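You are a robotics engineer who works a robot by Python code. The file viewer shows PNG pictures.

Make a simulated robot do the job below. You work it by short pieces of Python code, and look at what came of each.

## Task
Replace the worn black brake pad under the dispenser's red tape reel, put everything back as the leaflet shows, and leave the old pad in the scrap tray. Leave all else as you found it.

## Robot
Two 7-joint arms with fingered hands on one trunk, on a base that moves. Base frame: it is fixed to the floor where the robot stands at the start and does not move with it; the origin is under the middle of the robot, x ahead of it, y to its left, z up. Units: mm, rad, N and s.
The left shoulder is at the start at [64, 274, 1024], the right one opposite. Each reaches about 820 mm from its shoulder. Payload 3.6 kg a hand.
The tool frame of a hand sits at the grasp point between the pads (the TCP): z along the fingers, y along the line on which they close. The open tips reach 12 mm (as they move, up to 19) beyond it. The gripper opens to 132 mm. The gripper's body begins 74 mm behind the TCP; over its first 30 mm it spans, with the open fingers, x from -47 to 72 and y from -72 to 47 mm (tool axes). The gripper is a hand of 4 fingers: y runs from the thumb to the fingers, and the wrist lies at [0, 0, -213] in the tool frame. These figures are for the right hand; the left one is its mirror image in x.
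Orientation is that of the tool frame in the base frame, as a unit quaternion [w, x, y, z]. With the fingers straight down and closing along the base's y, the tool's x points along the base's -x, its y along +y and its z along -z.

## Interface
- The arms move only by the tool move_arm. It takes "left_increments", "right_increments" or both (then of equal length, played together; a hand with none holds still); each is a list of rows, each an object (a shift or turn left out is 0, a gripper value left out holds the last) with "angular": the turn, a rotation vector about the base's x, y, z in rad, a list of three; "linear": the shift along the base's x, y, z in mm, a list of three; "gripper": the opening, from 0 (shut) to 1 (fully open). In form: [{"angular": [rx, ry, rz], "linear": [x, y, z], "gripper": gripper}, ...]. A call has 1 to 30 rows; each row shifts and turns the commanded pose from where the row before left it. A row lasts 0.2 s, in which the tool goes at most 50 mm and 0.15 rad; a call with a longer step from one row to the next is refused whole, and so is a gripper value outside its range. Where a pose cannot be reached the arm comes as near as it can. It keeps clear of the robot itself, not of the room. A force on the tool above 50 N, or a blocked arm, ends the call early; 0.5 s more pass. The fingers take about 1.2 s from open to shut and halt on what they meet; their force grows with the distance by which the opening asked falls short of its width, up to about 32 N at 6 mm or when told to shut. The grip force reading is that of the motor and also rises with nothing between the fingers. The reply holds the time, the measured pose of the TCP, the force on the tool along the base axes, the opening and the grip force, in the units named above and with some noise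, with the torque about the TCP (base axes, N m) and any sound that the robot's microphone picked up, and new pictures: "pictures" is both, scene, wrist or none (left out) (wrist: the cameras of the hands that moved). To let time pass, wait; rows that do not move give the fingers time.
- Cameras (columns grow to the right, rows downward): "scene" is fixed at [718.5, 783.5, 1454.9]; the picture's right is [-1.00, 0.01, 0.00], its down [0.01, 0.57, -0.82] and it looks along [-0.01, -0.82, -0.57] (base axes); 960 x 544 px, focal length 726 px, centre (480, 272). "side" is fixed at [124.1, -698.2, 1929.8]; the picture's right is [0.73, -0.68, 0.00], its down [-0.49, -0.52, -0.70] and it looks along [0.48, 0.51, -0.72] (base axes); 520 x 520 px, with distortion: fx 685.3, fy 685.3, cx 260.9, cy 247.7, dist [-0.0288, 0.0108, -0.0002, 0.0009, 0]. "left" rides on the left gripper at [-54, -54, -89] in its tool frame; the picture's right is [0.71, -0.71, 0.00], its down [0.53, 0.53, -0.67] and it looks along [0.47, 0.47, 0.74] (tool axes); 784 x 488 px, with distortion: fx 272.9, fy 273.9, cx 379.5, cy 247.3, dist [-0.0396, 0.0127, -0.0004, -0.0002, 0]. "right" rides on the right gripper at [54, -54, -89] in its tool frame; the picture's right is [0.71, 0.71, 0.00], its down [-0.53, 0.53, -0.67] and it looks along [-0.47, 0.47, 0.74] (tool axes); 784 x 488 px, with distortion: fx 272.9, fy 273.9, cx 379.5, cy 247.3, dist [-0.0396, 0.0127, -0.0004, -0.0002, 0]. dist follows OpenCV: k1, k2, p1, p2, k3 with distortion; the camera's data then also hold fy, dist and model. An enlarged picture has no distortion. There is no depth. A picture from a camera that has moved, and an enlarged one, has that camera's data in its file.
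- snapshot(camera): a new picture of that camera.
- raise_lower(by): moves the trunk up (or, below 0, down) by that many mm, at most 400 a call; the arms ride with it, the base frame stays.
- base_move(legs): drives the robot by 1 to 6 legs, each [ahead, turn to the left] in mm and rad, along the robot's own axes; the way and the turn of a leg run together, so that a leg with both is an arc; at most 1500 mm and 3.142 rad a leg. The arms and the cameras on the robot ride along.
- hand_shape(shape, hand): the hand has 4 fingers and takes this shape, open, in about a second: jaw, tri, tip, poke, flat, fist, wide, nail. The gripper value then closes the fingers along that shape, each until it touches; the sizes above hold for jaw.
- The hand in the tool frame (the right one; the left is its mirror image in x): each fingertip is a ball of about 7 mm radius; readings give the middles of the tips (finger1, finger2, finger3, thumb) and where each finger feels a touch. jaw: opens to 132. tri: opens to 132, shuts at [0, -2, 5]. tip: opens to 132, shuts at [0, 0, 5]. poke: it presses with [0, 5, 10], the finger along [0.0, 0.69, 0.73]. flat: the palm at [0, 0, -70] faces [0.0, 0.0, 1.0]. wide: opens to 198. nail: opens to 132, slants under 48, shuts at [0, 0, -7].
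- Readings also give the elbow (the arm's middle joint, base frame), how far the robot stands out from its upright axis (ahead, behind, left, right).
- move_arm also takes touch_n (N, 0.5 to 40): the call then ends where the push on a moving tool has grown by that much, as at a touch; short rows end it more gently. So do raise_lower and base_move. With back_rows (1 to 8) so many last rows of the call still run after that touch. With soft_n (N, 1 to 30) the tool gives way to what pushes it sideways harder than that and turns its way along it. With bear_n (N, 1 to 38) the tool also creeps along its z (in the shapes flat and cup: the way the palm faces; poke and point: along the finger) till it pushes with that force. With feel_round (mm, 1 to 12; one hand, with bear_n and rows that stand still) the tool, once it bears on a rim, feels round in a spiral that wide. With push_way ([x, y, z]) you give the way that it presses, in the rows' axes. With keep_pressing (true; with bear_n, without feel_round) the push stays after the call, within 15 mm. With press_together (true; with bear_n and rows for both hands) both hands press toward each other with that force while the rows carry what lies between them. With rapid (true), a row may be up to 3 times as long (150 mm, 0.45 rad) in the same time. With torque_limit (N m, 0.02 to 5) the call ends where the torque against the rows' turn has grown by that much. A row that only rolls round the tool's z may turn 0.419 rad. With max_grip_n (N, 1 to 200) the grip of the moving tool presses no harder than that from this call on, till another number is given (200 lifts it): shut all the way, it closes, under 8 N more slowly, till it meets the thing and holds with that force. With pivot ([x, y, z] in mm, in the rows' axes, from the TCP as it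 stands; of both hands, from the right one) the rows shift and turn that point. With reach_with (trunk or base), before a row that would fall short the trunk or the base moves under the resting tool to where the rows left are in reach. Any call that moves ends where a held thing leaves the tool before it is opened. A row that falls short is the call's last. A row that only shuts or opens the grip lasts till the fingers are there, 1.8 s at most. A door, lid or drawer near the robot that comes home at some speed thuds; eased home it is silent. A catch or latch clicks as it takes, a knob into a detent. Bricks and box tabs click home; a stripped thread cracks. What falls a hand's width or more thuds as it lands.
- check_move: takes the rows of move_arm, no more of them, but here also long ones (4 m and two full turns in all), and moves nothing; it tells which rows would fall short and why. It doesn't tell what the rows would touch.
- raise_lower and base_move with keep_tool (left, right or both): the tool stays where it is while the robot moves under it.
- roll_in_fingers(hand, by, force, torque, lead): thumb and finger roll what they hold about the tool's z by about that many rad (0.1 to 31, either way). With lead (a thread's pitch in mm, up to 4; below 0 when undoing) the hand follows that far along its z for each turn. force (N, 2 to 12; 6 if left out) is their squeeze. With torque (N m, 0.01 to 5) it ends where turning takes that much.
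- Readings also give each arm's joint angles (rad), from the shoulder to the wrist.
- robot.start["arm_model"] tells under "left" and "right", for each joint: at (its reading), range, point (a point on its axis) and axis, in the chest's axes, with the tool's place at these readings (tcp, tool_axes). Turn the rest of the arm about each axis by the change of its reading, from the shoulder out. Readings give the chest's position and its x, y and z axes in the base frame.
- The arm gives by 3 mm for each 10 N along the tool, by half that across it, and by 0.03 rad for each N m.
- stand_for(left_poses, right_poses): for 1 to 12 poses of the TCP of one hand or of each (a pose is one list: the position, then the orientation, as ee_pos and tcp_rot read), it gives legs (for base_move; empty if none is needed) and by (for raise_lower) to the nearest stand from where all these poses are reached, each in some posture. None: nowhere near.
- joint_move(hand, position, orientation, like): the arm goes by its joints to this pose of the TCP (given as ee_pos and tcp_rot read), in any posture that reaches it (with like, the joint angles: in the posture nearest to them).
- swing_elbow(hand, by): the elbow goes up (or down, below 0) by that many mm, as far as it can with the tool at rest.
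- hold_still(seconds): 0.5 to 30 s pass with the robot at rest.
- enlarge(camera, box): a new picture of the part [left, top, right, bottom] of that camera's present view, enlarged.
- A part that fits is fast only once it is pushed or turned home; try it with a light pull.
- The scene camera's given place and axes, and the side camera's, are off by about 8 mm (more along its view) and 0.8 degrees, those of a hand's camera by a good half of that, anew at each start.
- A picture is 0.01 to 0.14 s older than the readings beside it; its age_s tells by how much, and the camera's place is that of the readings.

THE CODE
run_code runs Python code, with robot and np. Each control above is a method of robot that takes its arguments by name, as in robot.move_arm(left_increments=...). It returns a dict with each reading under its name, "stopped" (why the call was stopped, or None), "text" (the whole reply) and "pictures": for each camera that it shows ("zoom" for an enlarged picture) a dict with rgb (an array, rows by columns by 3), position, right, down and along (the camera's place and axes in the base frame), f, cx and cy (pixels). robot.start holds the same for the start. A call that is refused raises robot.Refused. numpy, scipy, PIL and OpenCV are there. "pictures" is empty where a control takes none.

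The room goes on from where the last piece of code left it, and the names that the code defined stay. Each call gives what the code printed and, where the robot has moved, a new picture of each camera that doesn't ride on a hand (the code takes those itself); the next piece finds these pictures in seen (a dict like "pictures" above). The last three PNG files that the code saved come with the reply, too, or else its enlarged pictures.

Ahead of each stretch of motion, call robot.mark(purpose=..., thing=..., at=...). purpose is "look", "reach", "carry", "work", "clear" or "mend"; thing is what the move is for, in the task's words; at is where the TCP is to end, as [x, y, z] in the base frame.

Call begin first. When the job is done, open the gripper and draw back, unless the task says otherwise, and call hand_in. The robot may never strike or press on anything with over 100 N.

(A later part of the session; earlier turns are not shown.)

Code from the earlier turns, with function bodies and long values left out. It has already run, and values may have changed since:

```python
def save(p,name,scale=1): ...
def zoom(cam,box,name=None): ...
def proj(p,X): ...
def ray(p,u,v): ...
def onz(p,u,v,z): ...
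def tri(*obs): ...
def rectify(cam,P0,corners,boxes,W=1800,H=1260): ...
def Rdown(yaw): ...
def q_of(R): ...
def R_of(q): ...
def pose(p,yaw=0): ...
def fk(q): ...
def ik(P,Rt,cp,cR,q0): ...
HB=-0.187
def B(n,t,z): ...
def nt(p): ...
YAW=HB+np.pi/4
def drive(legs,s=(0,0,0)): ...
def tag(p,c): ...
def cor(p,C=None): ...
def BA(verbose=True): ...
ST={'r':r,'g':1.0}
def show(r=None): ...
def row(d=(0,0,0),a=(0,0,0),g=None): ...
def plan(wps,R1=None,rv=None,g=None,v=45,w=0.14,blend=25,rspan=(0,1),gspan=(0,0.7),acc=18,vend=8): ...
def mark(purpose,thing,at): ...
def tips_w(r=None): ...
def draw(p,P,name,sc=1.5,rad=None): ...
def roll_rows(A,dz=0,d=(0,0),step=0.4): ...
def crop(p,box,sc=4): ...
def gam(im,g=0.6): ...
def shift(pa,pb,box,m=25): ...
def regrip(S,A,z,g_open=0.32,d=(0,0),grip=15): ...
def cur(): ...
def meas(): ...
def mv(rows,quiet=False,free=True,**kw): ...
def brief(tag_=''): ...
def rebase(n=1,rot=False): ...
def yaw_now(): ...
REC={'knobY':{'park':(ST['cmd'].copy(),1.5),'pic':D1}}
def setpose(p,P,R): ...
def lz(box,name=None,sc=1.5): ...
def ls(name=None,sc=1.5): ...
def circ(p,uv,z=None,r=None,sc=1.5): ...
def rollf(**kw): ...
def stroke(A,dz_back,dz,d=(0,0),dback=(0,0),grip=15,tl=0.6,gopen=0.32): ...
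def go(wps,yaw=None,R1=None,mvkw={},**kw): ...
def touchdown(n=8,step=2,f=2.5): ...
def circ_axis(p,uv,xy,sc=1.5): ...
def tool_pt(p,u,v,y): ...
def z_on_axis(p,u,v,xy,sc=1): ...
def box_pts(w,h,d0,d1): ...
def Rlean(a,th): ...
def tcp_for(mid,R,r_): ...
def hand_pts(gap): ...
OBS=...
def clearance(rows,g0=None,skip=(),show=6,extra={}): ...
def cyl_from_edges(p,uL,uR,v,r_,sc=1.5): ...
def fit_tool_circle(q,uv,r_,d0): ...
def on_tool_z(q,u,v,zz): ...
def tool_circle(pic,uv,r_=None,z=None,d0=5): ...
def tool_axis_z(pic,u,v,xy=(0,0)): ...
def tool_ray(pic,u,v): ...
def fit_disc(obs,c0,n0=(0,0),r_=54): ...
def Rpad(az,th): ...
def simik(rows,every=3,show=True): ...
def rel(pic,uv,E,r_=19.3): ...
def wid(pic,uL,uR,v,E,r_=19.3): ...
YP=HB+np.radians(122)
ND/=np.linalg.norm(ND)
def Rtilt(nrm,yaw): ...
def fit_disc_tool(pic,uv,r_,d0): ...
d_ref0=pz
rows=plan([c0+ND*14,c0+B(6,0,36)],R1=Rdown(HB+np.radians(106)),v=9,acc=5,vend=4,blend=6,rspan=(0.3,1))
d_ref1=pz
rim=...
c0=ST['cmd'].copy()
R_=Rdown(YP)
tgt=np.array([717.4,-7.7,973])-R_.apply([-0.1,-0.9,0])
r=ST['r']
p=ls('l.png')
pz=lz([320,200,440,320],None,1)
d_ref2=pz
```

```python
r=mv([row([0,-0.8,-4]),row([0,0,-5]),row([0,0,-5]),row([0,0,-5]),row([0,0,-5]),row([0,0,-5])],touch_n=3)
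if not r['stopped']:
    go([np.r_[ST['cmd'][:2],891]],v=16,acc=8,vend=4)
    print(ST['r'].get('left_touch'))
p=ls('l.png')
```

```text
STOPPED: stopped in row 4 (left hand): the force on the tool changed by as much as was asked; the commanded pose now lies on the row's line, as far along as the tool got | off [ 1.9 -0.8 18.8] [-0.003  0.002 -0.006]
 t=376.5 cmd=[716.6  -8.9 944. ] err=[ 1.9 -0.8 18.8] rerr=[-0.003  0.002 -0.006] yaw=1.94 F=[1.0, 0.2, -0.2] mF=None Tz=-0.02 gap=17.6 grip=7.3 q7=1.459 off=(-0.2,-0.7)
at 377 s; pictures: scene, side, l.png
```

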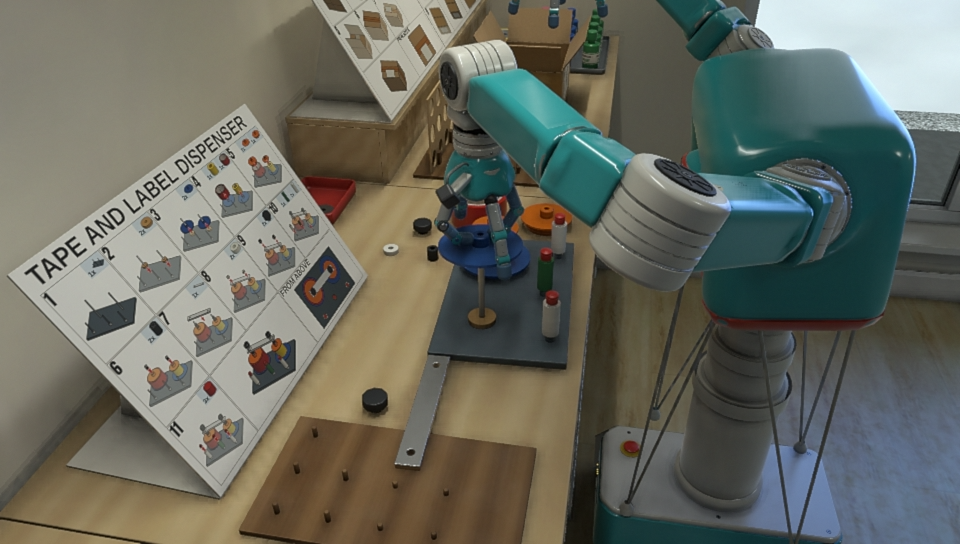

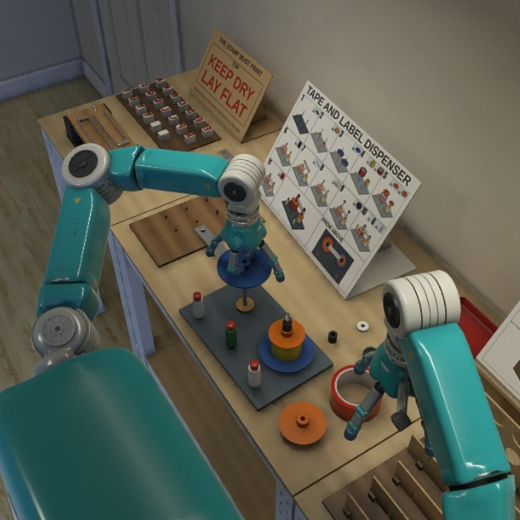

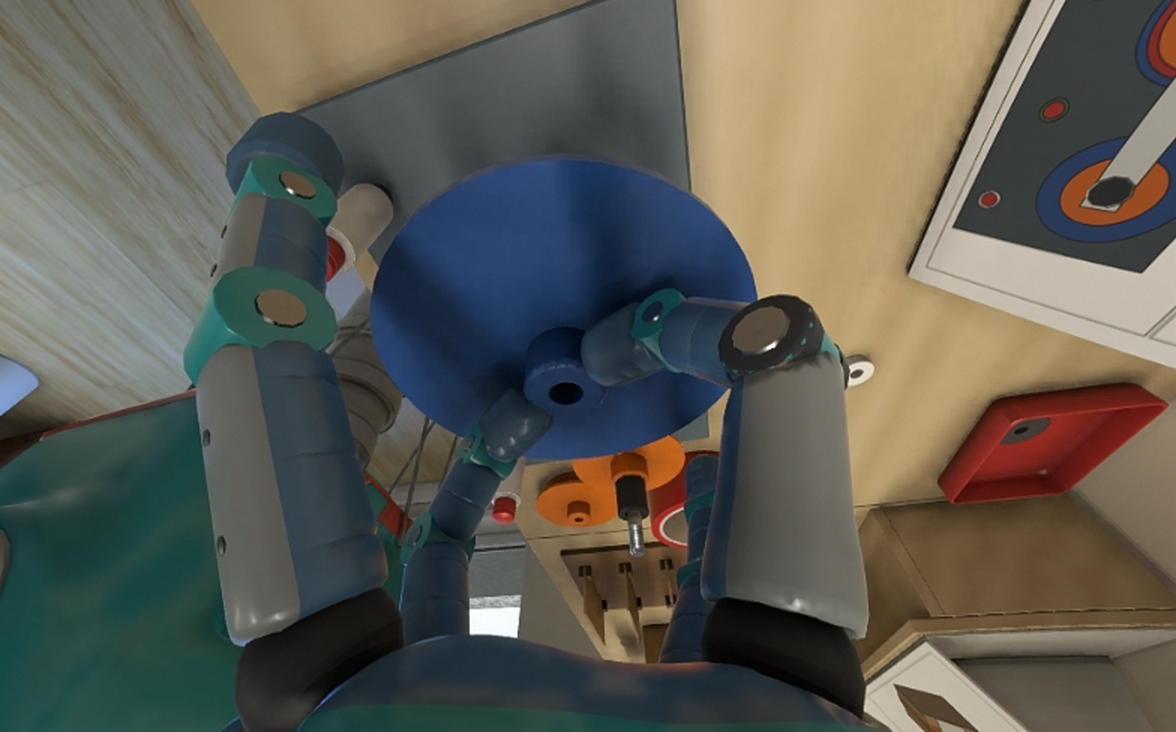

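```python
ST['cmd'][2]=963.6
p=ls(); 
rim=np.array([(371,300),(382,250),(425,200),(500,164),(565,157),(640,169),(700,204),(742,250),(756,295),(388,368),(420,410),(540,459),(600,456),(660,437),(705,408)])/1.5
print('now',fit_disc_tool(p,rim,53.7,3))
pz=lz([240,90,520,330],'a.png',1)
z1=zoom('scene',[435,215,535,325],'z1.png'); z2=zoom('side',[205,235,285,315],'z2.png')
```

```text
now (array([-1.448, -0.677,  3.21 , -0.043, -0.004]), np.float64(0.63))
at 377 s; pictures: a.png, z1.png, z2.png
```

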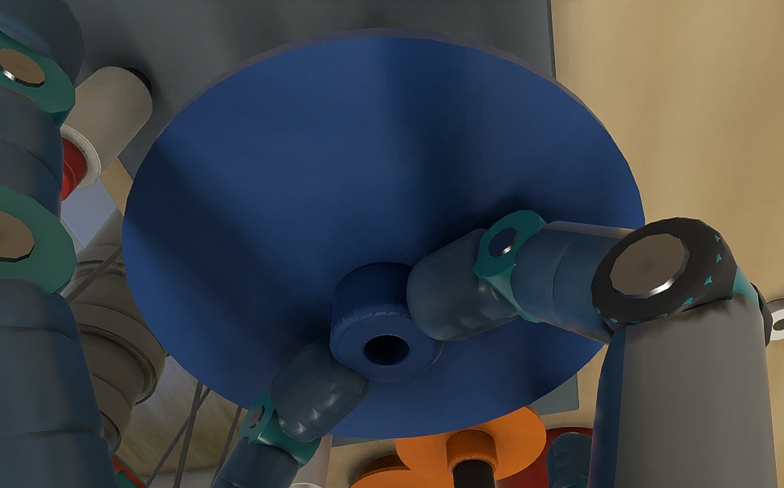

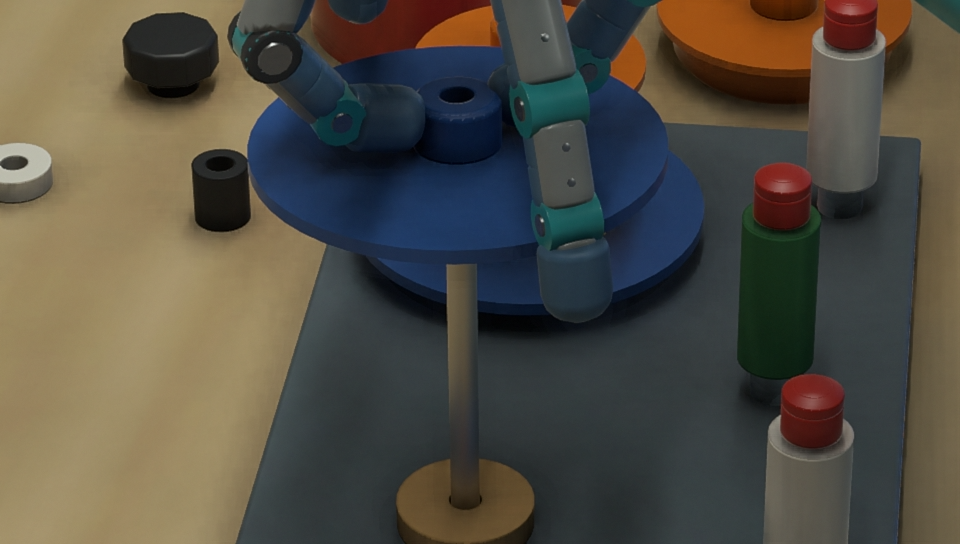

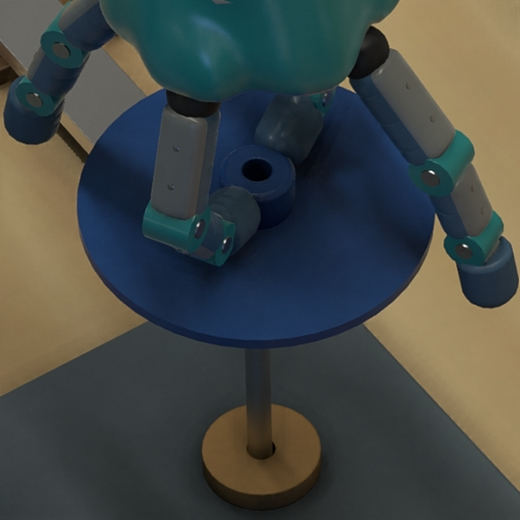

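```python
z1c=cor(tag(z1,'scene')); z2c=cor(tag(z2,'side'))
def edges_row(pic,v,u0,u1,hw=3):
    g=pic['rgb'][v-hw:v+hw+1,u0:u1].astype(float).mean(0); d=np.linalg.norm(np.diff(g,axis=0),axis=1)
    m=len(d)//2; out=[]
    for seg,o in ((d[:m],0),(d[m:],m)):
        i=seg.argmax(); lo_,hi_=max(i-2,0),min(i+3,len(seg)); w=seg[lo_:hi_]; out.append(u0+o+(np.arange(lo_,hi_)*w).sum()/w.sum()+0.5)
    return np.round(out,1)
def vert_from(obs):   # vertical line from (pic,u,v) centre points
    A=[];b=[]
    for q,u,v in obs:
        o,d=ray(q,u,v); n_=np.array([-d[1],d[0]]); n_/=np.linalg.norm(n_); A.append(n_); b.append(n_@o[:2])
    x=np.linalg.lstsq(np.array(A),np.array(b),rcond=None)[0]; return x.round(2),(np.array(A)@x-b).round(2)
O=[]
for v in (330,380,440): e=edges_row(z1,v,435,492); print(v,e); O.append((z1c,e.mean(),v))
for v in (360,385,420): e=edges_row(z2,v,238,280); print(v,e); O.append((z2c,e.mean(),v))
print('spindle',vert_from(O))
obs=[(z1c,[(248,148),(258,115),(290,87),(400,49),(455,45),(490,47),(640,93),(662,122),(668,148),(655,180),(625,210),(500,250),(450,254),(380,247),(310,222),(265,186)]),
     (z2c,[(77,205),(88,160),(115,120),(155,92),(360,96),(400,130),(430,225),(418,265),(385,303),(330,330),(260,340),(190,329),(135,301),(93,255)])]
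dfit,e=fit_disc(obs,[718,-9,960],(0,0),53.7); print(dfit,e)
H,e=tri((z1c,457.3,95),(z2c,255.5,170)); print('hub',H,e)
print('tool x in base',ST['R'].apply([1,0,0]).round(2),'y',ST['R'].apply([0,1,0]).round(2))
print('hand cam says',(ST['cmd']+ST['R'].apply([-1.6,-0.7,7.5])).round(1))
```

```text
330 [447.2 477.6]
380 [448.3 477.3]
440 [449.1 478.2]
360 [244.6 269.3]
385 [245.3 270.2]
420 [246.6 270.9]
spindle (array([719.57,  -7.64]), array([ 0.06, -0.03, -0.03, -0.01,  0.01, -0.  ]))
[ 7.19947e+02 -9.15100e+00  9.59492e+02 -2.00000e-03 -4.50000e-02] 1.0
hub [719.8  -9.5 973.7] [0.2, 0.2]
tool x in base [ 0.36 -0.93 -0.  ] y [-0.93 -0.36  0.  ]
hand cam says [716.7  -7.2 956.1]
at 377 s; pictures: none, as the robot has not moved
```

```python
mv([row([-0.5,1.5,1.0])],quiet=True)
r=mv([row([0,0,-3]),row([0,0,-3]),row([-0.1,0.2,-4]),row([-0.1,0.2,-5]),row([0,0.2,-5])],touch_n=3)
if not r['stopped']:
    go([np.r_[ST['cmd'][:2],891]],v=14,acc=8,vend=4)
    print(ST['r'].get('left_touch'))
p=ls('l.png')
```

```text
t=378.6 cmd=[715.9  -6.8 944.6] err=[ 1.  -1.5 -0.8] rerr=[-0.003  0.002 -0.006] yaw=1.94 F=[-0.7, -0.5, -0.1] mF=None Tz=-0.01 gap=17.6 grip=7.0 q7=1.464 off=(-0.2,-0.7)
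 t=380.0 cmd=[715.9  -6.8 891. ] err=[ 0.5 -1.2 -1.1] rerr=[-0.002  0.004 -0.006] yaw=1.94 F=[0.1, -1.1, -0.2] mF=None Tz=-0.02 gap=17.6 grip=6.9 q7=1.487 off=(-0.2,-1.4)
[None, [1.5, 9.7, -5.9], None, [-0.7, -12.1, -6.1]]
at 380 s; pictures: scene, side, l.png
```

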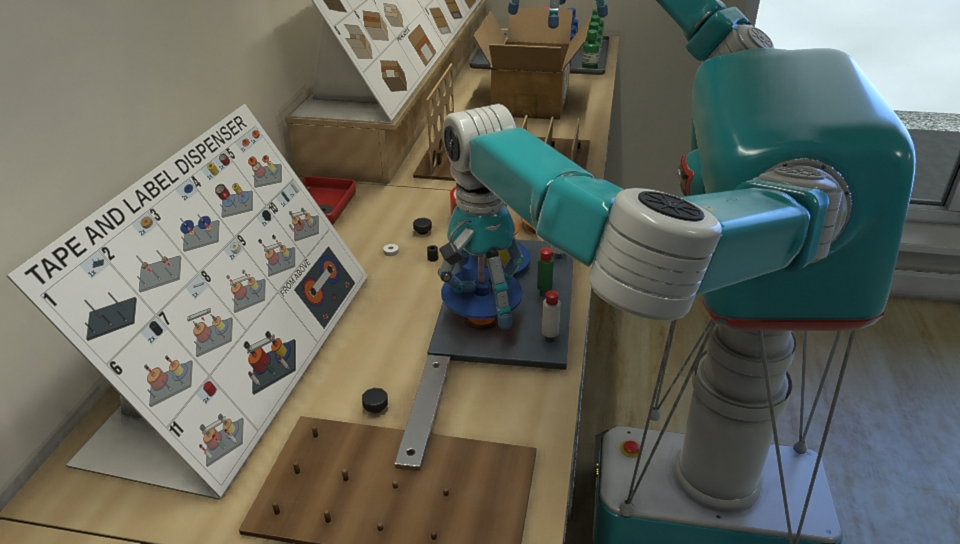

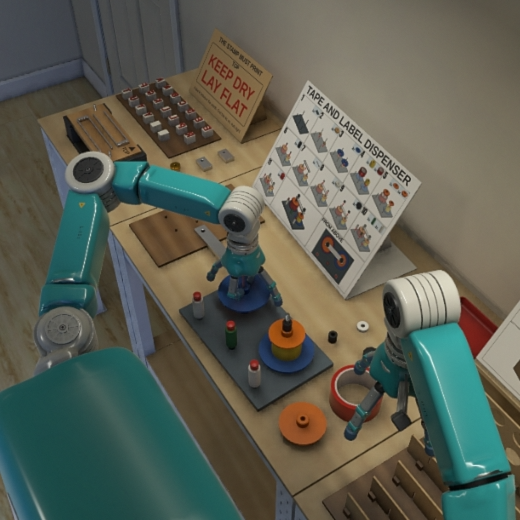

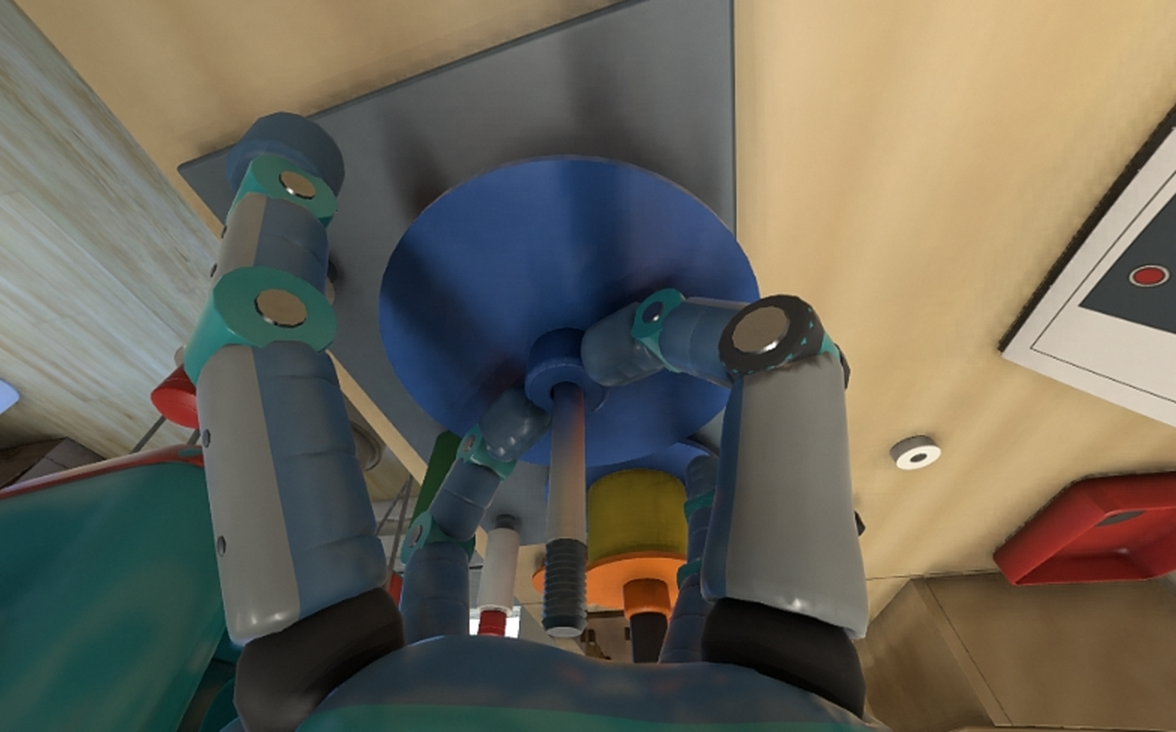

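```python
mark('clear','blue disc',np.r_[ST['cmd'][:2],975])
mv([row(g=34/132)],max_grip_n=14)
c0=ST['cmd'].copy(); print(REC['reel']['park'],REC['reel']['grip'])
PR=np.r_[REC['reel']['park'][0][:2],0]
mark('reach','red tape reel',PR+[0,0,867.5])
dy=YAW-ST['yaw']
rows=plan([np.r_[c0[:2],995],PR+[0,25,995],PR+[0,0,903]],rv=[0,0,dy],g=1.0,v=44,acc=16,blend=[25,50],rspan=(0.22,0.9),gspan=(0.25,0.5))
clearance(rows,g0=40/132,skip=('table','spindleR','disc','dischub'),show=4)
mv(rows); ST['yaw']=YAW
r=robot.hand_shape(shape='jaw',hand='left'); ST['r']=r; ST['g']=1.0; brief('jaw')
p=ls('l.png'); z1=zoom('scene',[425,235,545,345],'z1.png')
```

```text
t=381.5 cmd=[715.9  -6.8 891. ] err=[ 0.4 -1.3 -1. ] rerr=[-0.003  0.002 -0.006] yaw=1.94 F=[-0.1, 0.6, 0.3] mF=[0.15, -0.17, -0.27] Tz=-0.02 gap=34.2 grip=0.0 q7=1.487 off=(0.5,0.3)
(array([ 720.05824357, -309.2589948 ,  867.5       ]), 0.5983981633974482) (array([717.2,  -7.8, 893. ]), 0.5983981633974482)
[('reel', (28.9, 'f2', 14)), ('spindleY', (29.9, 'f3', 6)), ('rollG', (40.9, 'f2', 0)), ('rollW1', (49.4, 'f1', 0))]
 t=384.9 cmd=[ 720.1 -309.3  903. ] err=[-0.3 -1.2 -1.9] rerr=[-0.     0.    -0.004] yaw=0.60 F=[-0.8, -0.8, 0.9] mF=None Tz=0.0 gap=131.4 grip=0.0 q7=0.454 off=(-0.2,0.4)
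jaw t=385.8 cmd=[ 720.1 -309.3  903. ] err=[-0.5 -1.   0.3] rerr=[-0.002 -0.001 -0.004] yaw=0.60 F=[0.1, -0.6, 0.2] mF=None Tz=-0.02 gap=131.4 grip=0.1 q7=0.456 off=(0.4,0.4)
at 386 s; pictures: scene, side, l.png, z1.png
```

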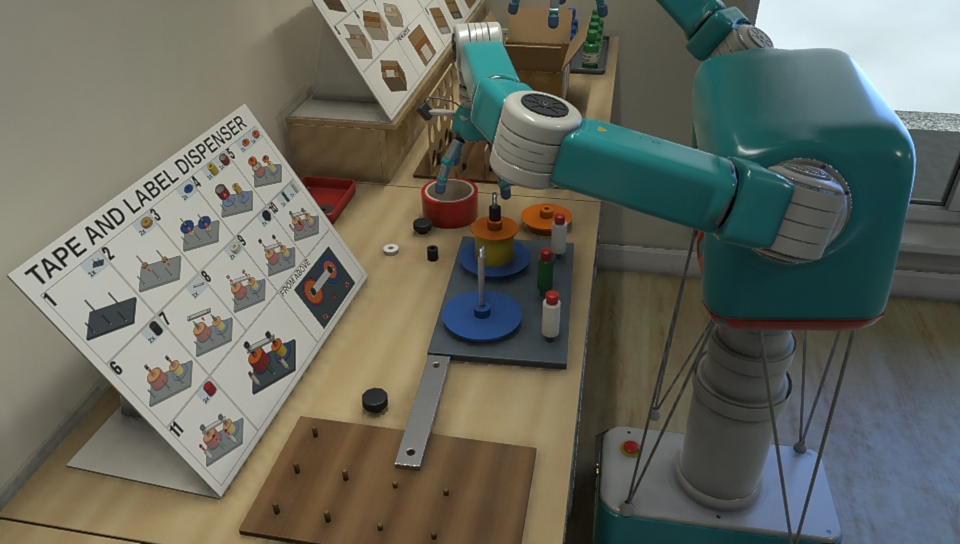

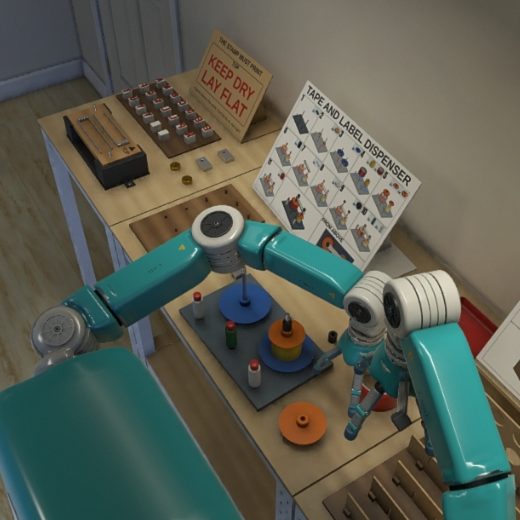

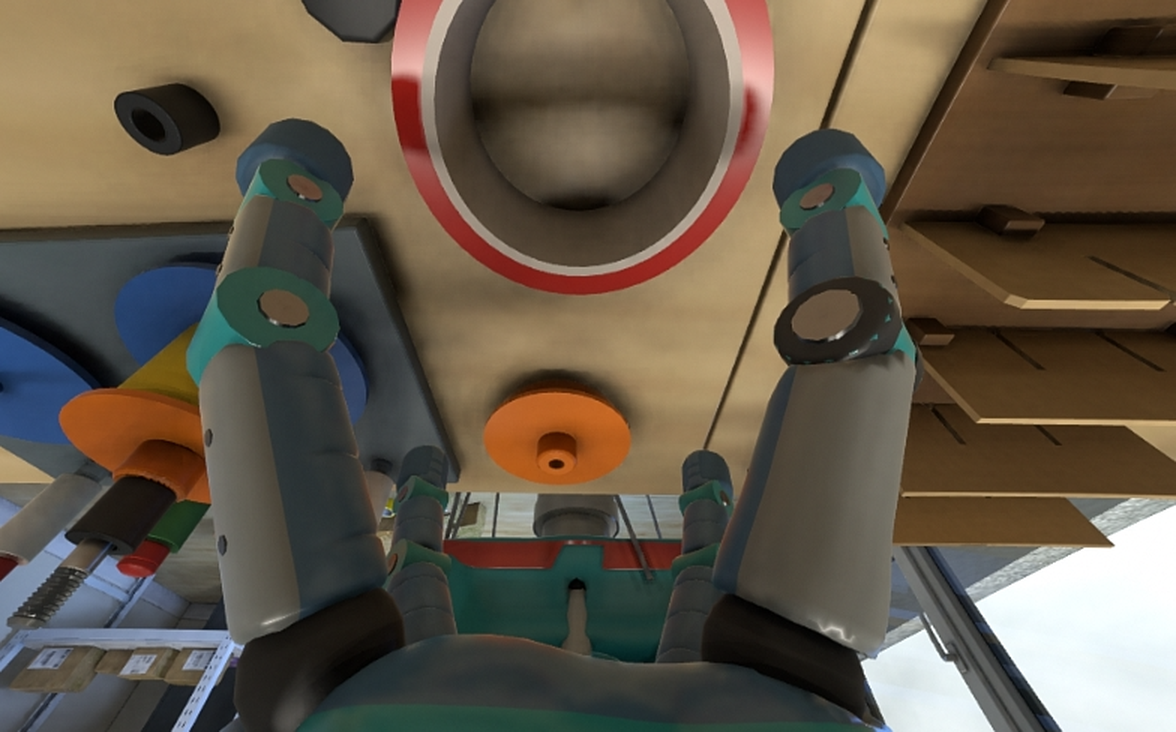

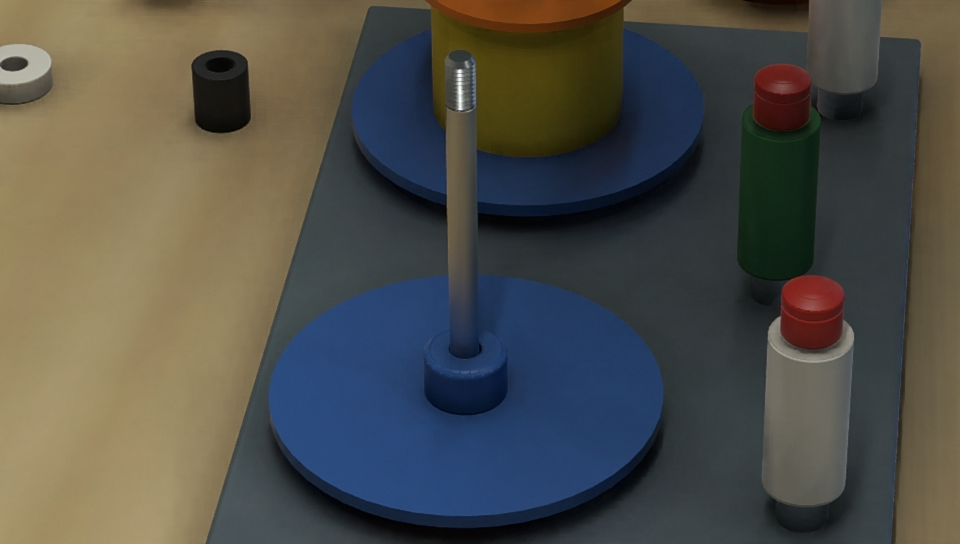

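```python
outer=[(391,70),(398,140),(430,210),(490,268),(580,295),(670,272),(735,212),(768,140),(774,70),(768,10),(400,10)]
inner=[(435,70),(445,150),(490,225),(580,267),(665,235),(715,160),(730,80),(722,20)]
print('outer',circ(p,outer,z=871),circ(p,outer,r=48.75)); print('inner',circ(p,inner,z=871))
q=cor(p); print('cap hub',onz(q,556/1.5,464/1.5,853).round(1),'spacer',onz(q,148/1.5,124/1.5,843).round(1))
zs=zoom('scene',[370,160,590,285],'z1.png'); qs=cor(tag(zs,'scene'))
print(ST['log'][-3:])
pz=lz([200,0,560,224],'a.png',1)
```

```text
outer (array([ 770.5 , -322.98,  871.  ,   48.89]), 0.68) (array([ 770.58, -322.99,  871.35,   48.75]), 0.68)
inner (array([ 771.56, -323.14,  871.  ,   37.94]), 1.09)
cap hub [ 603.8 -280.5  853. ] spacer [ 794.8 -184.   843. ]
[(380.0, array([715.89769812,  -6.81989485, 891.        ]), array([ 0.50230188, -1.18010515, -1.1       ]), array([-0.00217294,  0.00390756, -0.00610757]), None), (381.5, array([715.89769812,  -6.81989485, 891.        ]), array([ 0.40230188, -1.28010515, -1.        ]), array([-0.00330138,  0.00225688, -0.00610757]), None), (384.9, array([ 720.05824357, -309.2589948 ,  903.        ]), array([-0.25824357, -1.2410052 , -1.9       ]), array([-7.04050870e-17,  1.01191576e-16, -3.60618168e-03]), None)]
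at 386 s; pictures: z1.png, a.png
```

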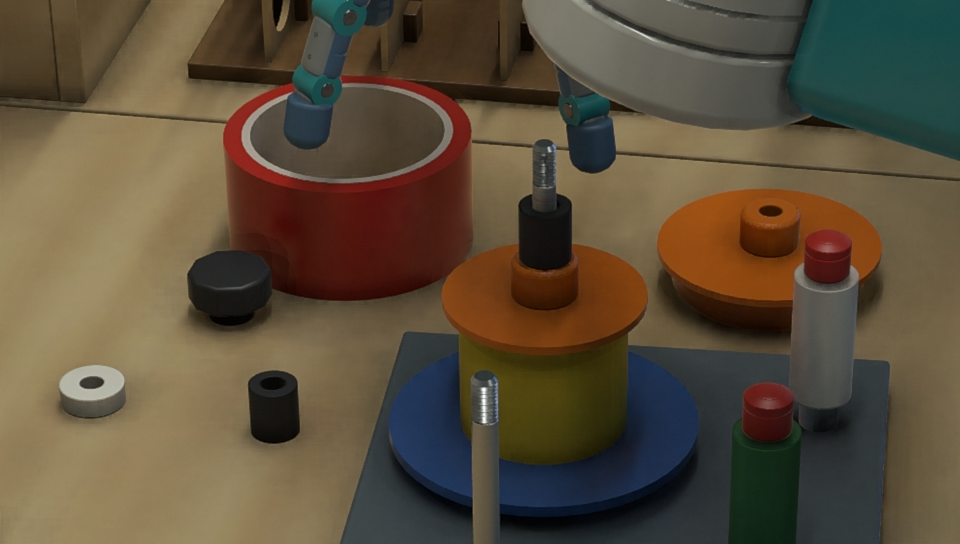

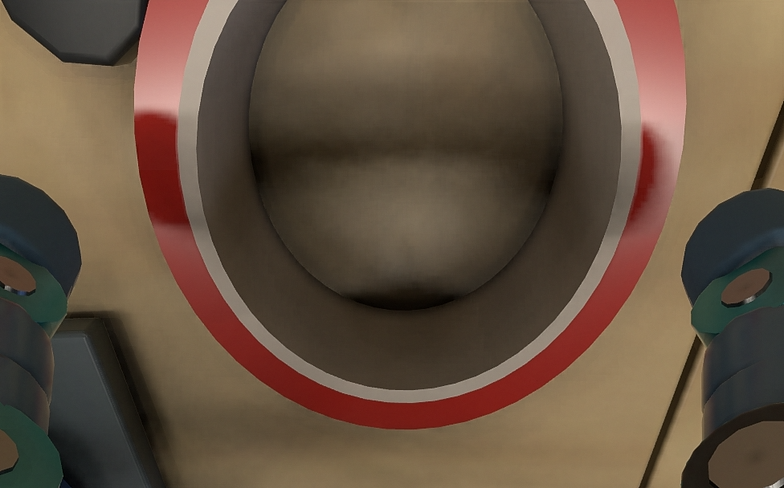

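```python
PR=np.array([770.6,-323.0,0]); OBS['reel']=(PR,49,871); OBS.pop('disc',None); OBS.pop('dischub',None); OBS.pop('newpad',None)
rows=plan([PR+[0,0,897],PR+[0,0,868]],v=22,acc=10,vend=5,blend=8,g=122/132,gspan=(0,0.3))
clearance(rows,g0=1,skip=('table',),show=4); print(nt(ST['r']['left_elbow']),ST['r']['left_joint angles']); o=simik(rows,every=2)
```

```text
[('reel', (10.9, 'f2', 5)), ('knobY', (14.6, 'f1', 5)), ('capY', (57.6, 'f2', 0)), ('cap', (61.0, 'f2', 0))]
[ 643.    92.1 1090.5] [1.885, 0.482, -1.29, 1.33, -1.349, 1.637, 0.456]
0 [ 1.88  0.47 -1.29  1.3  -1.35  1.64  0.43] 0.0 elbow [ 645.7   89.  1089.1] wrist [ 771.2 -170.5 1115.1]
2 [ 1.89  0.4  -1.31  1.09 -1.37  1.65  0.3 ] 0.0 elbow [ 646.    66.4 1083.2] wrist [ 805.9 -173.2 1111.1]
4 [ 1.85  0.37 -1.33  1.04 -1.4   1.61  0.26] 0.0 elbow [ 648.2   60.2 1068.6] wrist [ 817.2 -174.1 1085.3]
5 [ 1.84  0.37 -1.34  1.04 -1.4   1.6   0.26] 0.0 elbow [ 648.6   60.7 1066.2] wrist [ 817.2 -174.1 1080.8]
at 386 s; pictures: none, as the robot has not moved
```

```python
mark('reach','red tape reel',PR+[0,0,868])
mv(rows)
pz=lz([200,40,560,330],None,1); p=ls('l.png')
```

```text
t=387.3 cmd=[ 770.6 -323.   868. ] err=[-0.2 -1.4 -1.7] rerr=[-0.002 -0.001 -0.004] yaw=0.60 F=[0.0, -0.1, -0.3] mF=None Tz=0.02 gap=120.6 grip=0.1 q7=0.257 off=(0.2,0.8)
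at 387 s; pictures: scene, side, l.png
```

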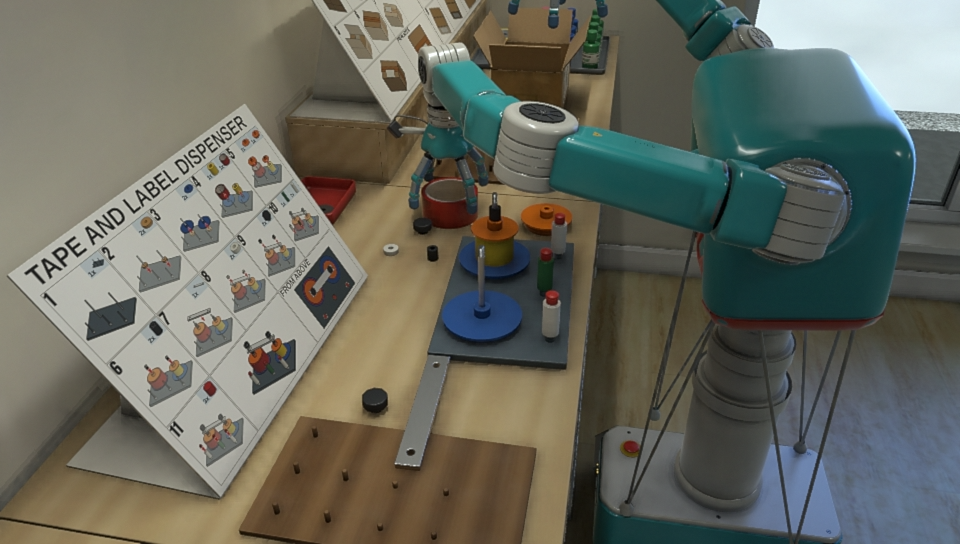

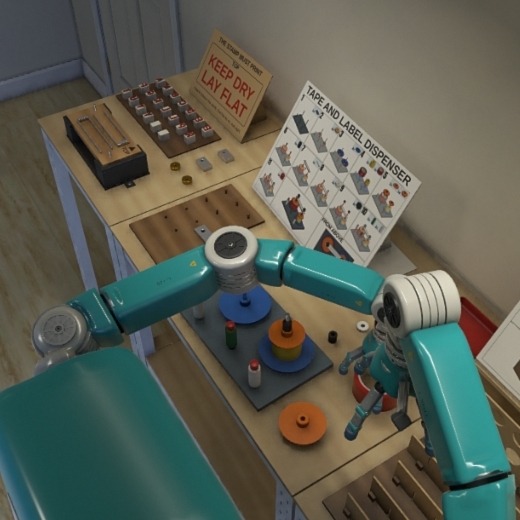

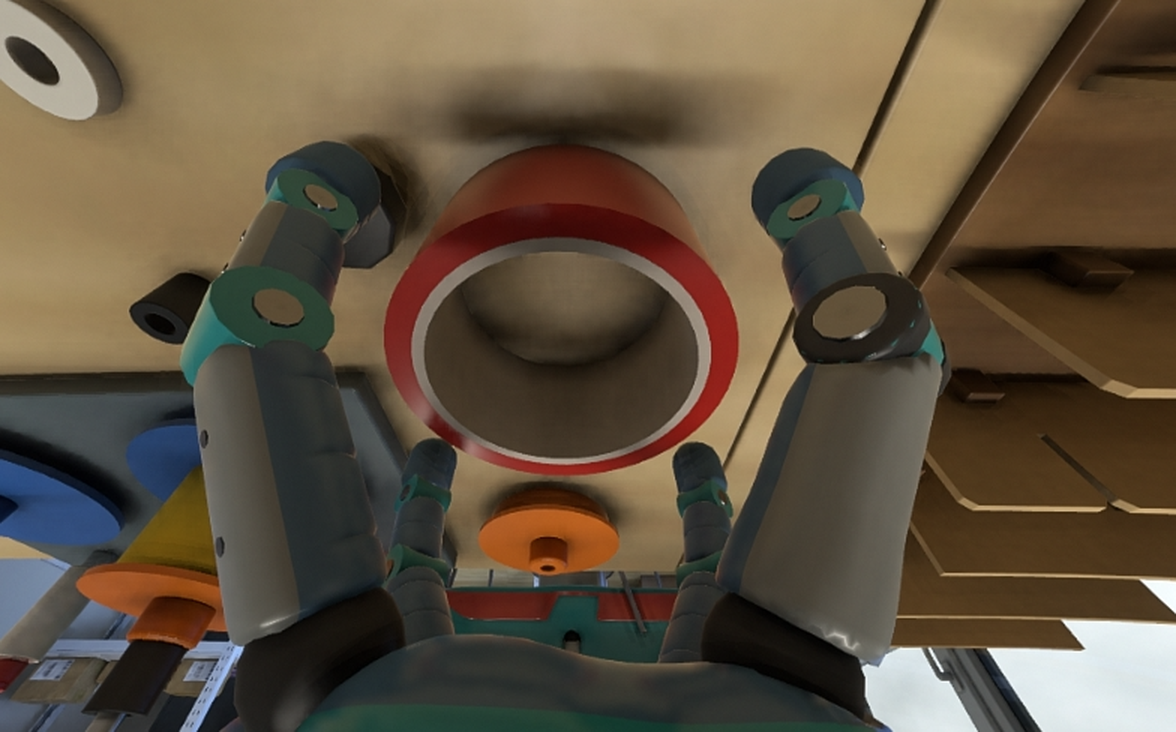

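```python
r=mv([row(g=0.0),row()],max_grip_n=14); print(r.get('left_touch'),r['left_fingertips'])
r0_=ls()
mark('carry','red tape reel',[717.0,-7.4,893])
c0=ST['cmd'].copy()
go([c0+[0,0,45]],v=20,acc=8,vend=12)
r=ST['r']; print(r.get('left_touch'),r['left_fingertips'])
p=ls('l.png'); print(shift(r0_,p,(300,125,450,180),m=10))
```

```text
t=389.6 cmd=[ 770.6 -323.   868. ] err=[-0.4 -1.4 -1.4] rerr=[-0.004 -0.001 -0.004] yaw=0.60 F=[-0.8, -0.4, -0.1] mF=[0.15, -0.11, -0.11] Tz=-0.01 gap=90.4 grip=14.2 q7=0.258 off=(-0.6,0.1)
[[-49.2, -0.4, 4.9], [-0.4, 49.0, 4.9], [46.8, -0.1, 4.8], [0.2, -48.2, 4.6]] [[-52.4, 0.2, 4.9], [-0.8, 52.3, 5.5], [51.3, -0.1, 4.6], [1.1, -52.1, 4.7]]
 t=390.8 cmd=[ 770.6 -323.   913. ] err=[ 1.1 -0.7 -1.2] rerr=[-0.002 -0.001 -0.004] yaw=0.60 F=[0.5, 0.6, -0.9] mF=None Tz=-0.03 gap=89.8 grip=14.0 q7=0.23 off=(-0.6,0.1)
[[-49.4, -0.3, 4.8], [-0.6, 47.8, 5.0], [47.2, 0.1, 5.6], [-0.2, -48.4, 4.9]] [[-52.4, 0.2, 4.9], [-0.8, 52.3, 5.5], [51.3, -0.1, 4.6], [1.1, -52.1, 4.7]]
(0.14, -0.3, 0.88)
at 391 s; pictures: scene, side, l.png
```

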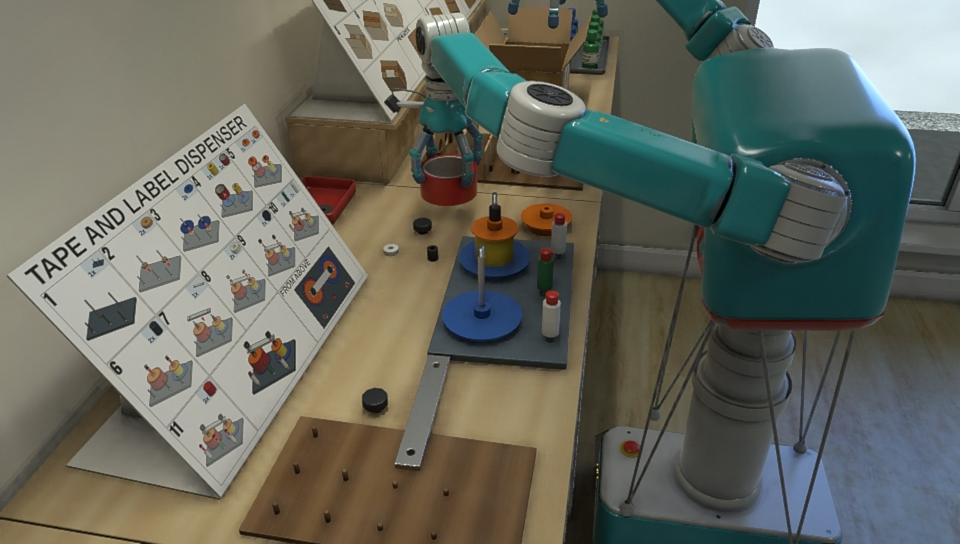

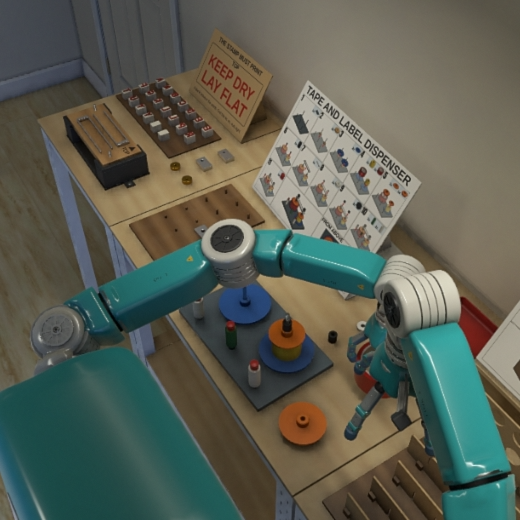

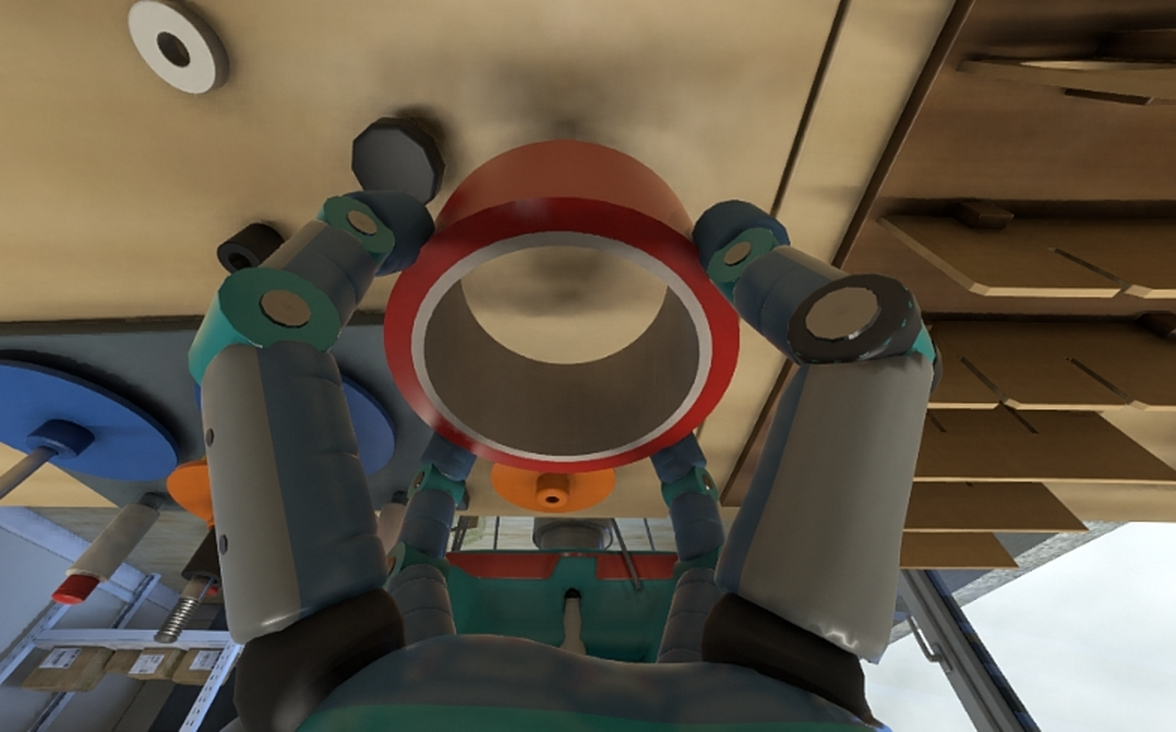

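```python
c0=ST['cmd'].copy(); T_=np.array([716.9,-7.0,0])
go([np.r_[c0[:2]+[0,15],1026],T_+[0,0,1026],T_+[0,0,901]],v=40,acc=13,vend=6,blend=[60,22])
p=ls('l.png'); pz=lz([300,170,460,330],'a.png',1)
```

```text
t=394.5 cmd=[716.9  -7.  901. ] err=[ 0.7 -1.  -0.3] rerr=[-0.001  0.002 -0.004] yaw=0.60 F=[0.5, -0.1, -0.6] mF=None Tz=-0.02 gap=89.9 grip=14.2 q7=0.136 off=(-0.7,0.1)
at 394 s; pictures: scene, side, l.png, a.png
```

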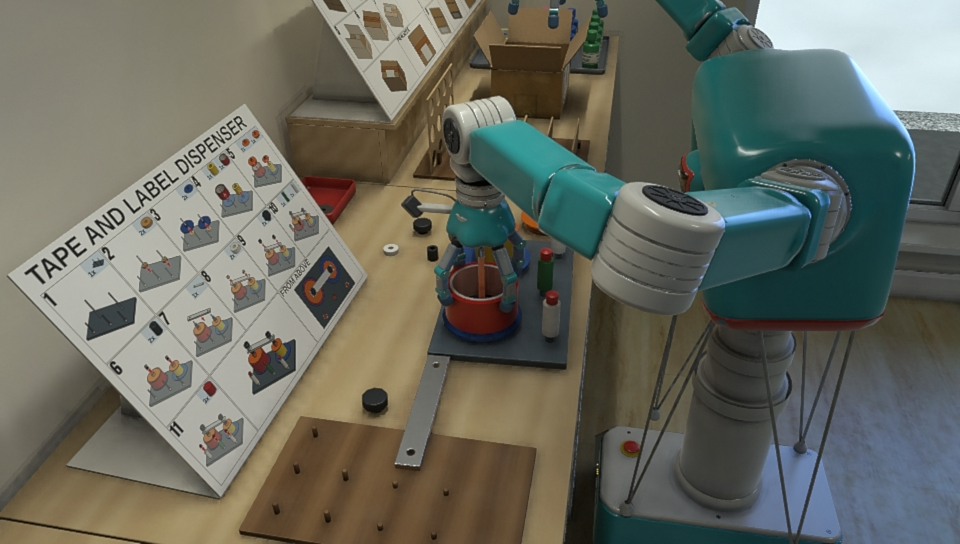

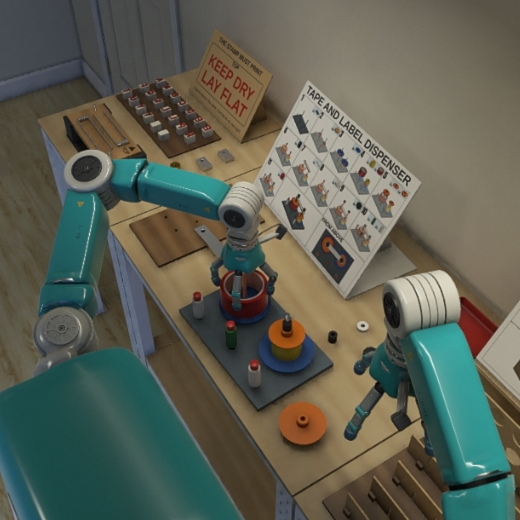

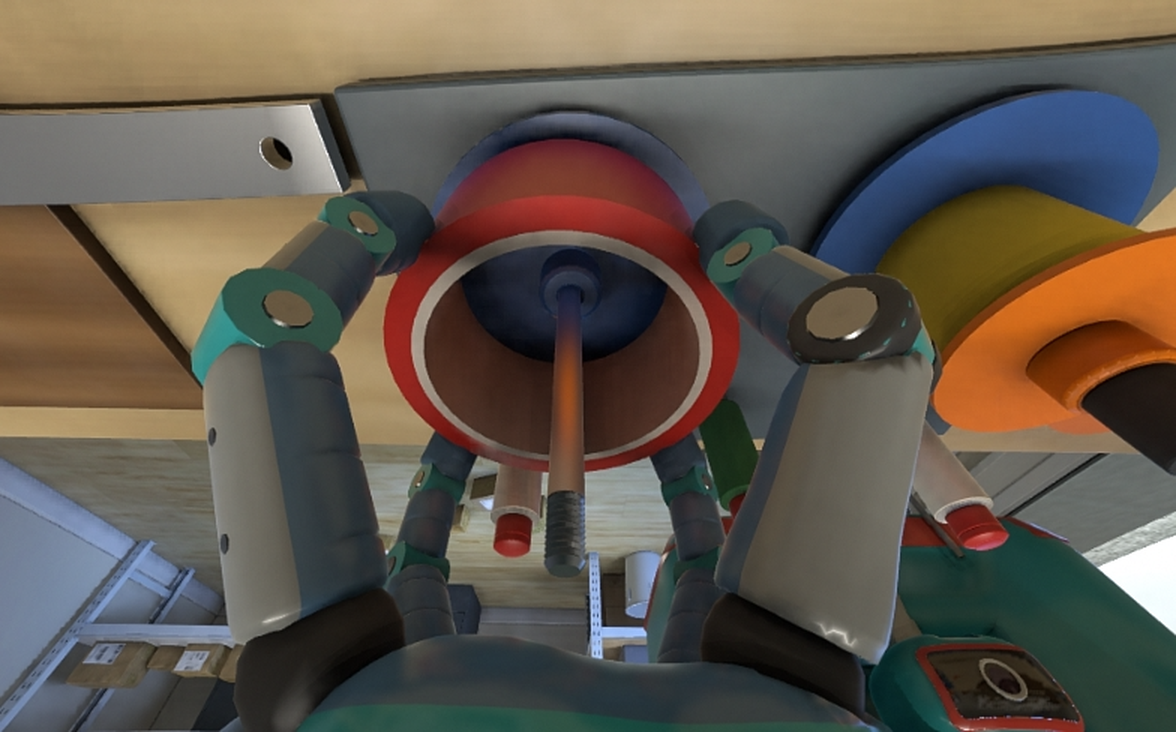

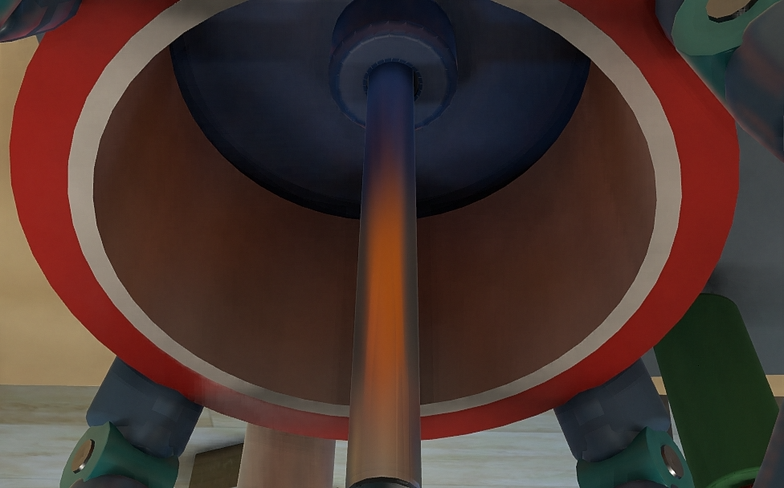

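```python
outer=[(385,335),(400,280),(445,232),(500,205),(565,196),(630,208),(690,245),(725,290),(739,335),(725,395),(690,432),(630,463),(520,469),(450,443),(405,400)]
cr,e=circ(p,outer,r=48.8); print('reel top',cr,e)
lowin=[(172,55),(190,110),(235,165),(300,205),(350,217),(430,216),(490,195),(550,145),(585,85)]
print('reel low inner',circ(pz,lowin,z=cr[2]-48.3,sc=1))
print('spindle',cyl_from_edges(pz,362,416,200,4,sc=1),cyl_from_edges(pz,349,421,420,4,sc=1))
print('hub top',onz(cor(pz),392,80,862).round(1), circ(pz,[(329,75),(345,105),(365,122),(420,124),(445,103),(458,75)],z=861.5,sc=1))
```

```text
reel top [716.49  -5.64 904.2   48.8 ] 0.63
reel low inner (array([716.66,  -5.92, 855.9 ,  38.06]), 0.25)
spindle [716.04  -7.61   0.  ] [717.56  -7.83   0.  ]
hub top [716.5  -7.9 862. ] (array([717.2 ,  -8.37, 861.5 ,  11.3 ]), 0.35)
at 394 s; pictures: none, as the robot has not moved
```

```python
r=mv([row([0.35,-2.1,-2.5]),row([0,0,-2])]+[row([0,0,-1.2])]*5,touch_n=3,quiet=True)
if r['stopped']: ST['cmd'][2]=meas()[0][2]+0.5
brief('down')
mark('clear','red tape reel',np.r_[ST['cmd'][:2],975])
mv([row(g=116/132)])
p=ls('l.png')
```

```text
STOPPED: stopped in row 7 (left hand): the force on the tool changed by as much as was asked; the commanded pose now lies on the row's line, as far along as the tool got | off [ 0.5 -1.4  3.5] [-0.002 -0.001 -0.004]
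down t=396.4 cmd=[717.2  -9.1 894.5] err=[ 0.5 -1.4 -0.5] rerr=[-0.002 -0.001 -0.004] yaw=0.60 F=[-0.6, 0.7, 1.1] mF=None Tz=0.0 gap=89.8 grip=14.2 q7=0.148 off=(-0.8,0.1)
 t=397.8 cmd=[717.2  -9.1 894.5] err=[ 0.6 -0.5 -1.7] rerr=[-0.001  0.002 -0.004] yaw=0.60 F=[-0.5, 0.6, 0.1] mF=[-0.09, 0.14, 0.19] Tz=-0.01 gap=115.1 grip=0.0 q7=0.145 off=(0.0,0.1)
at 398 s; pictures: scene, side, l.png
```

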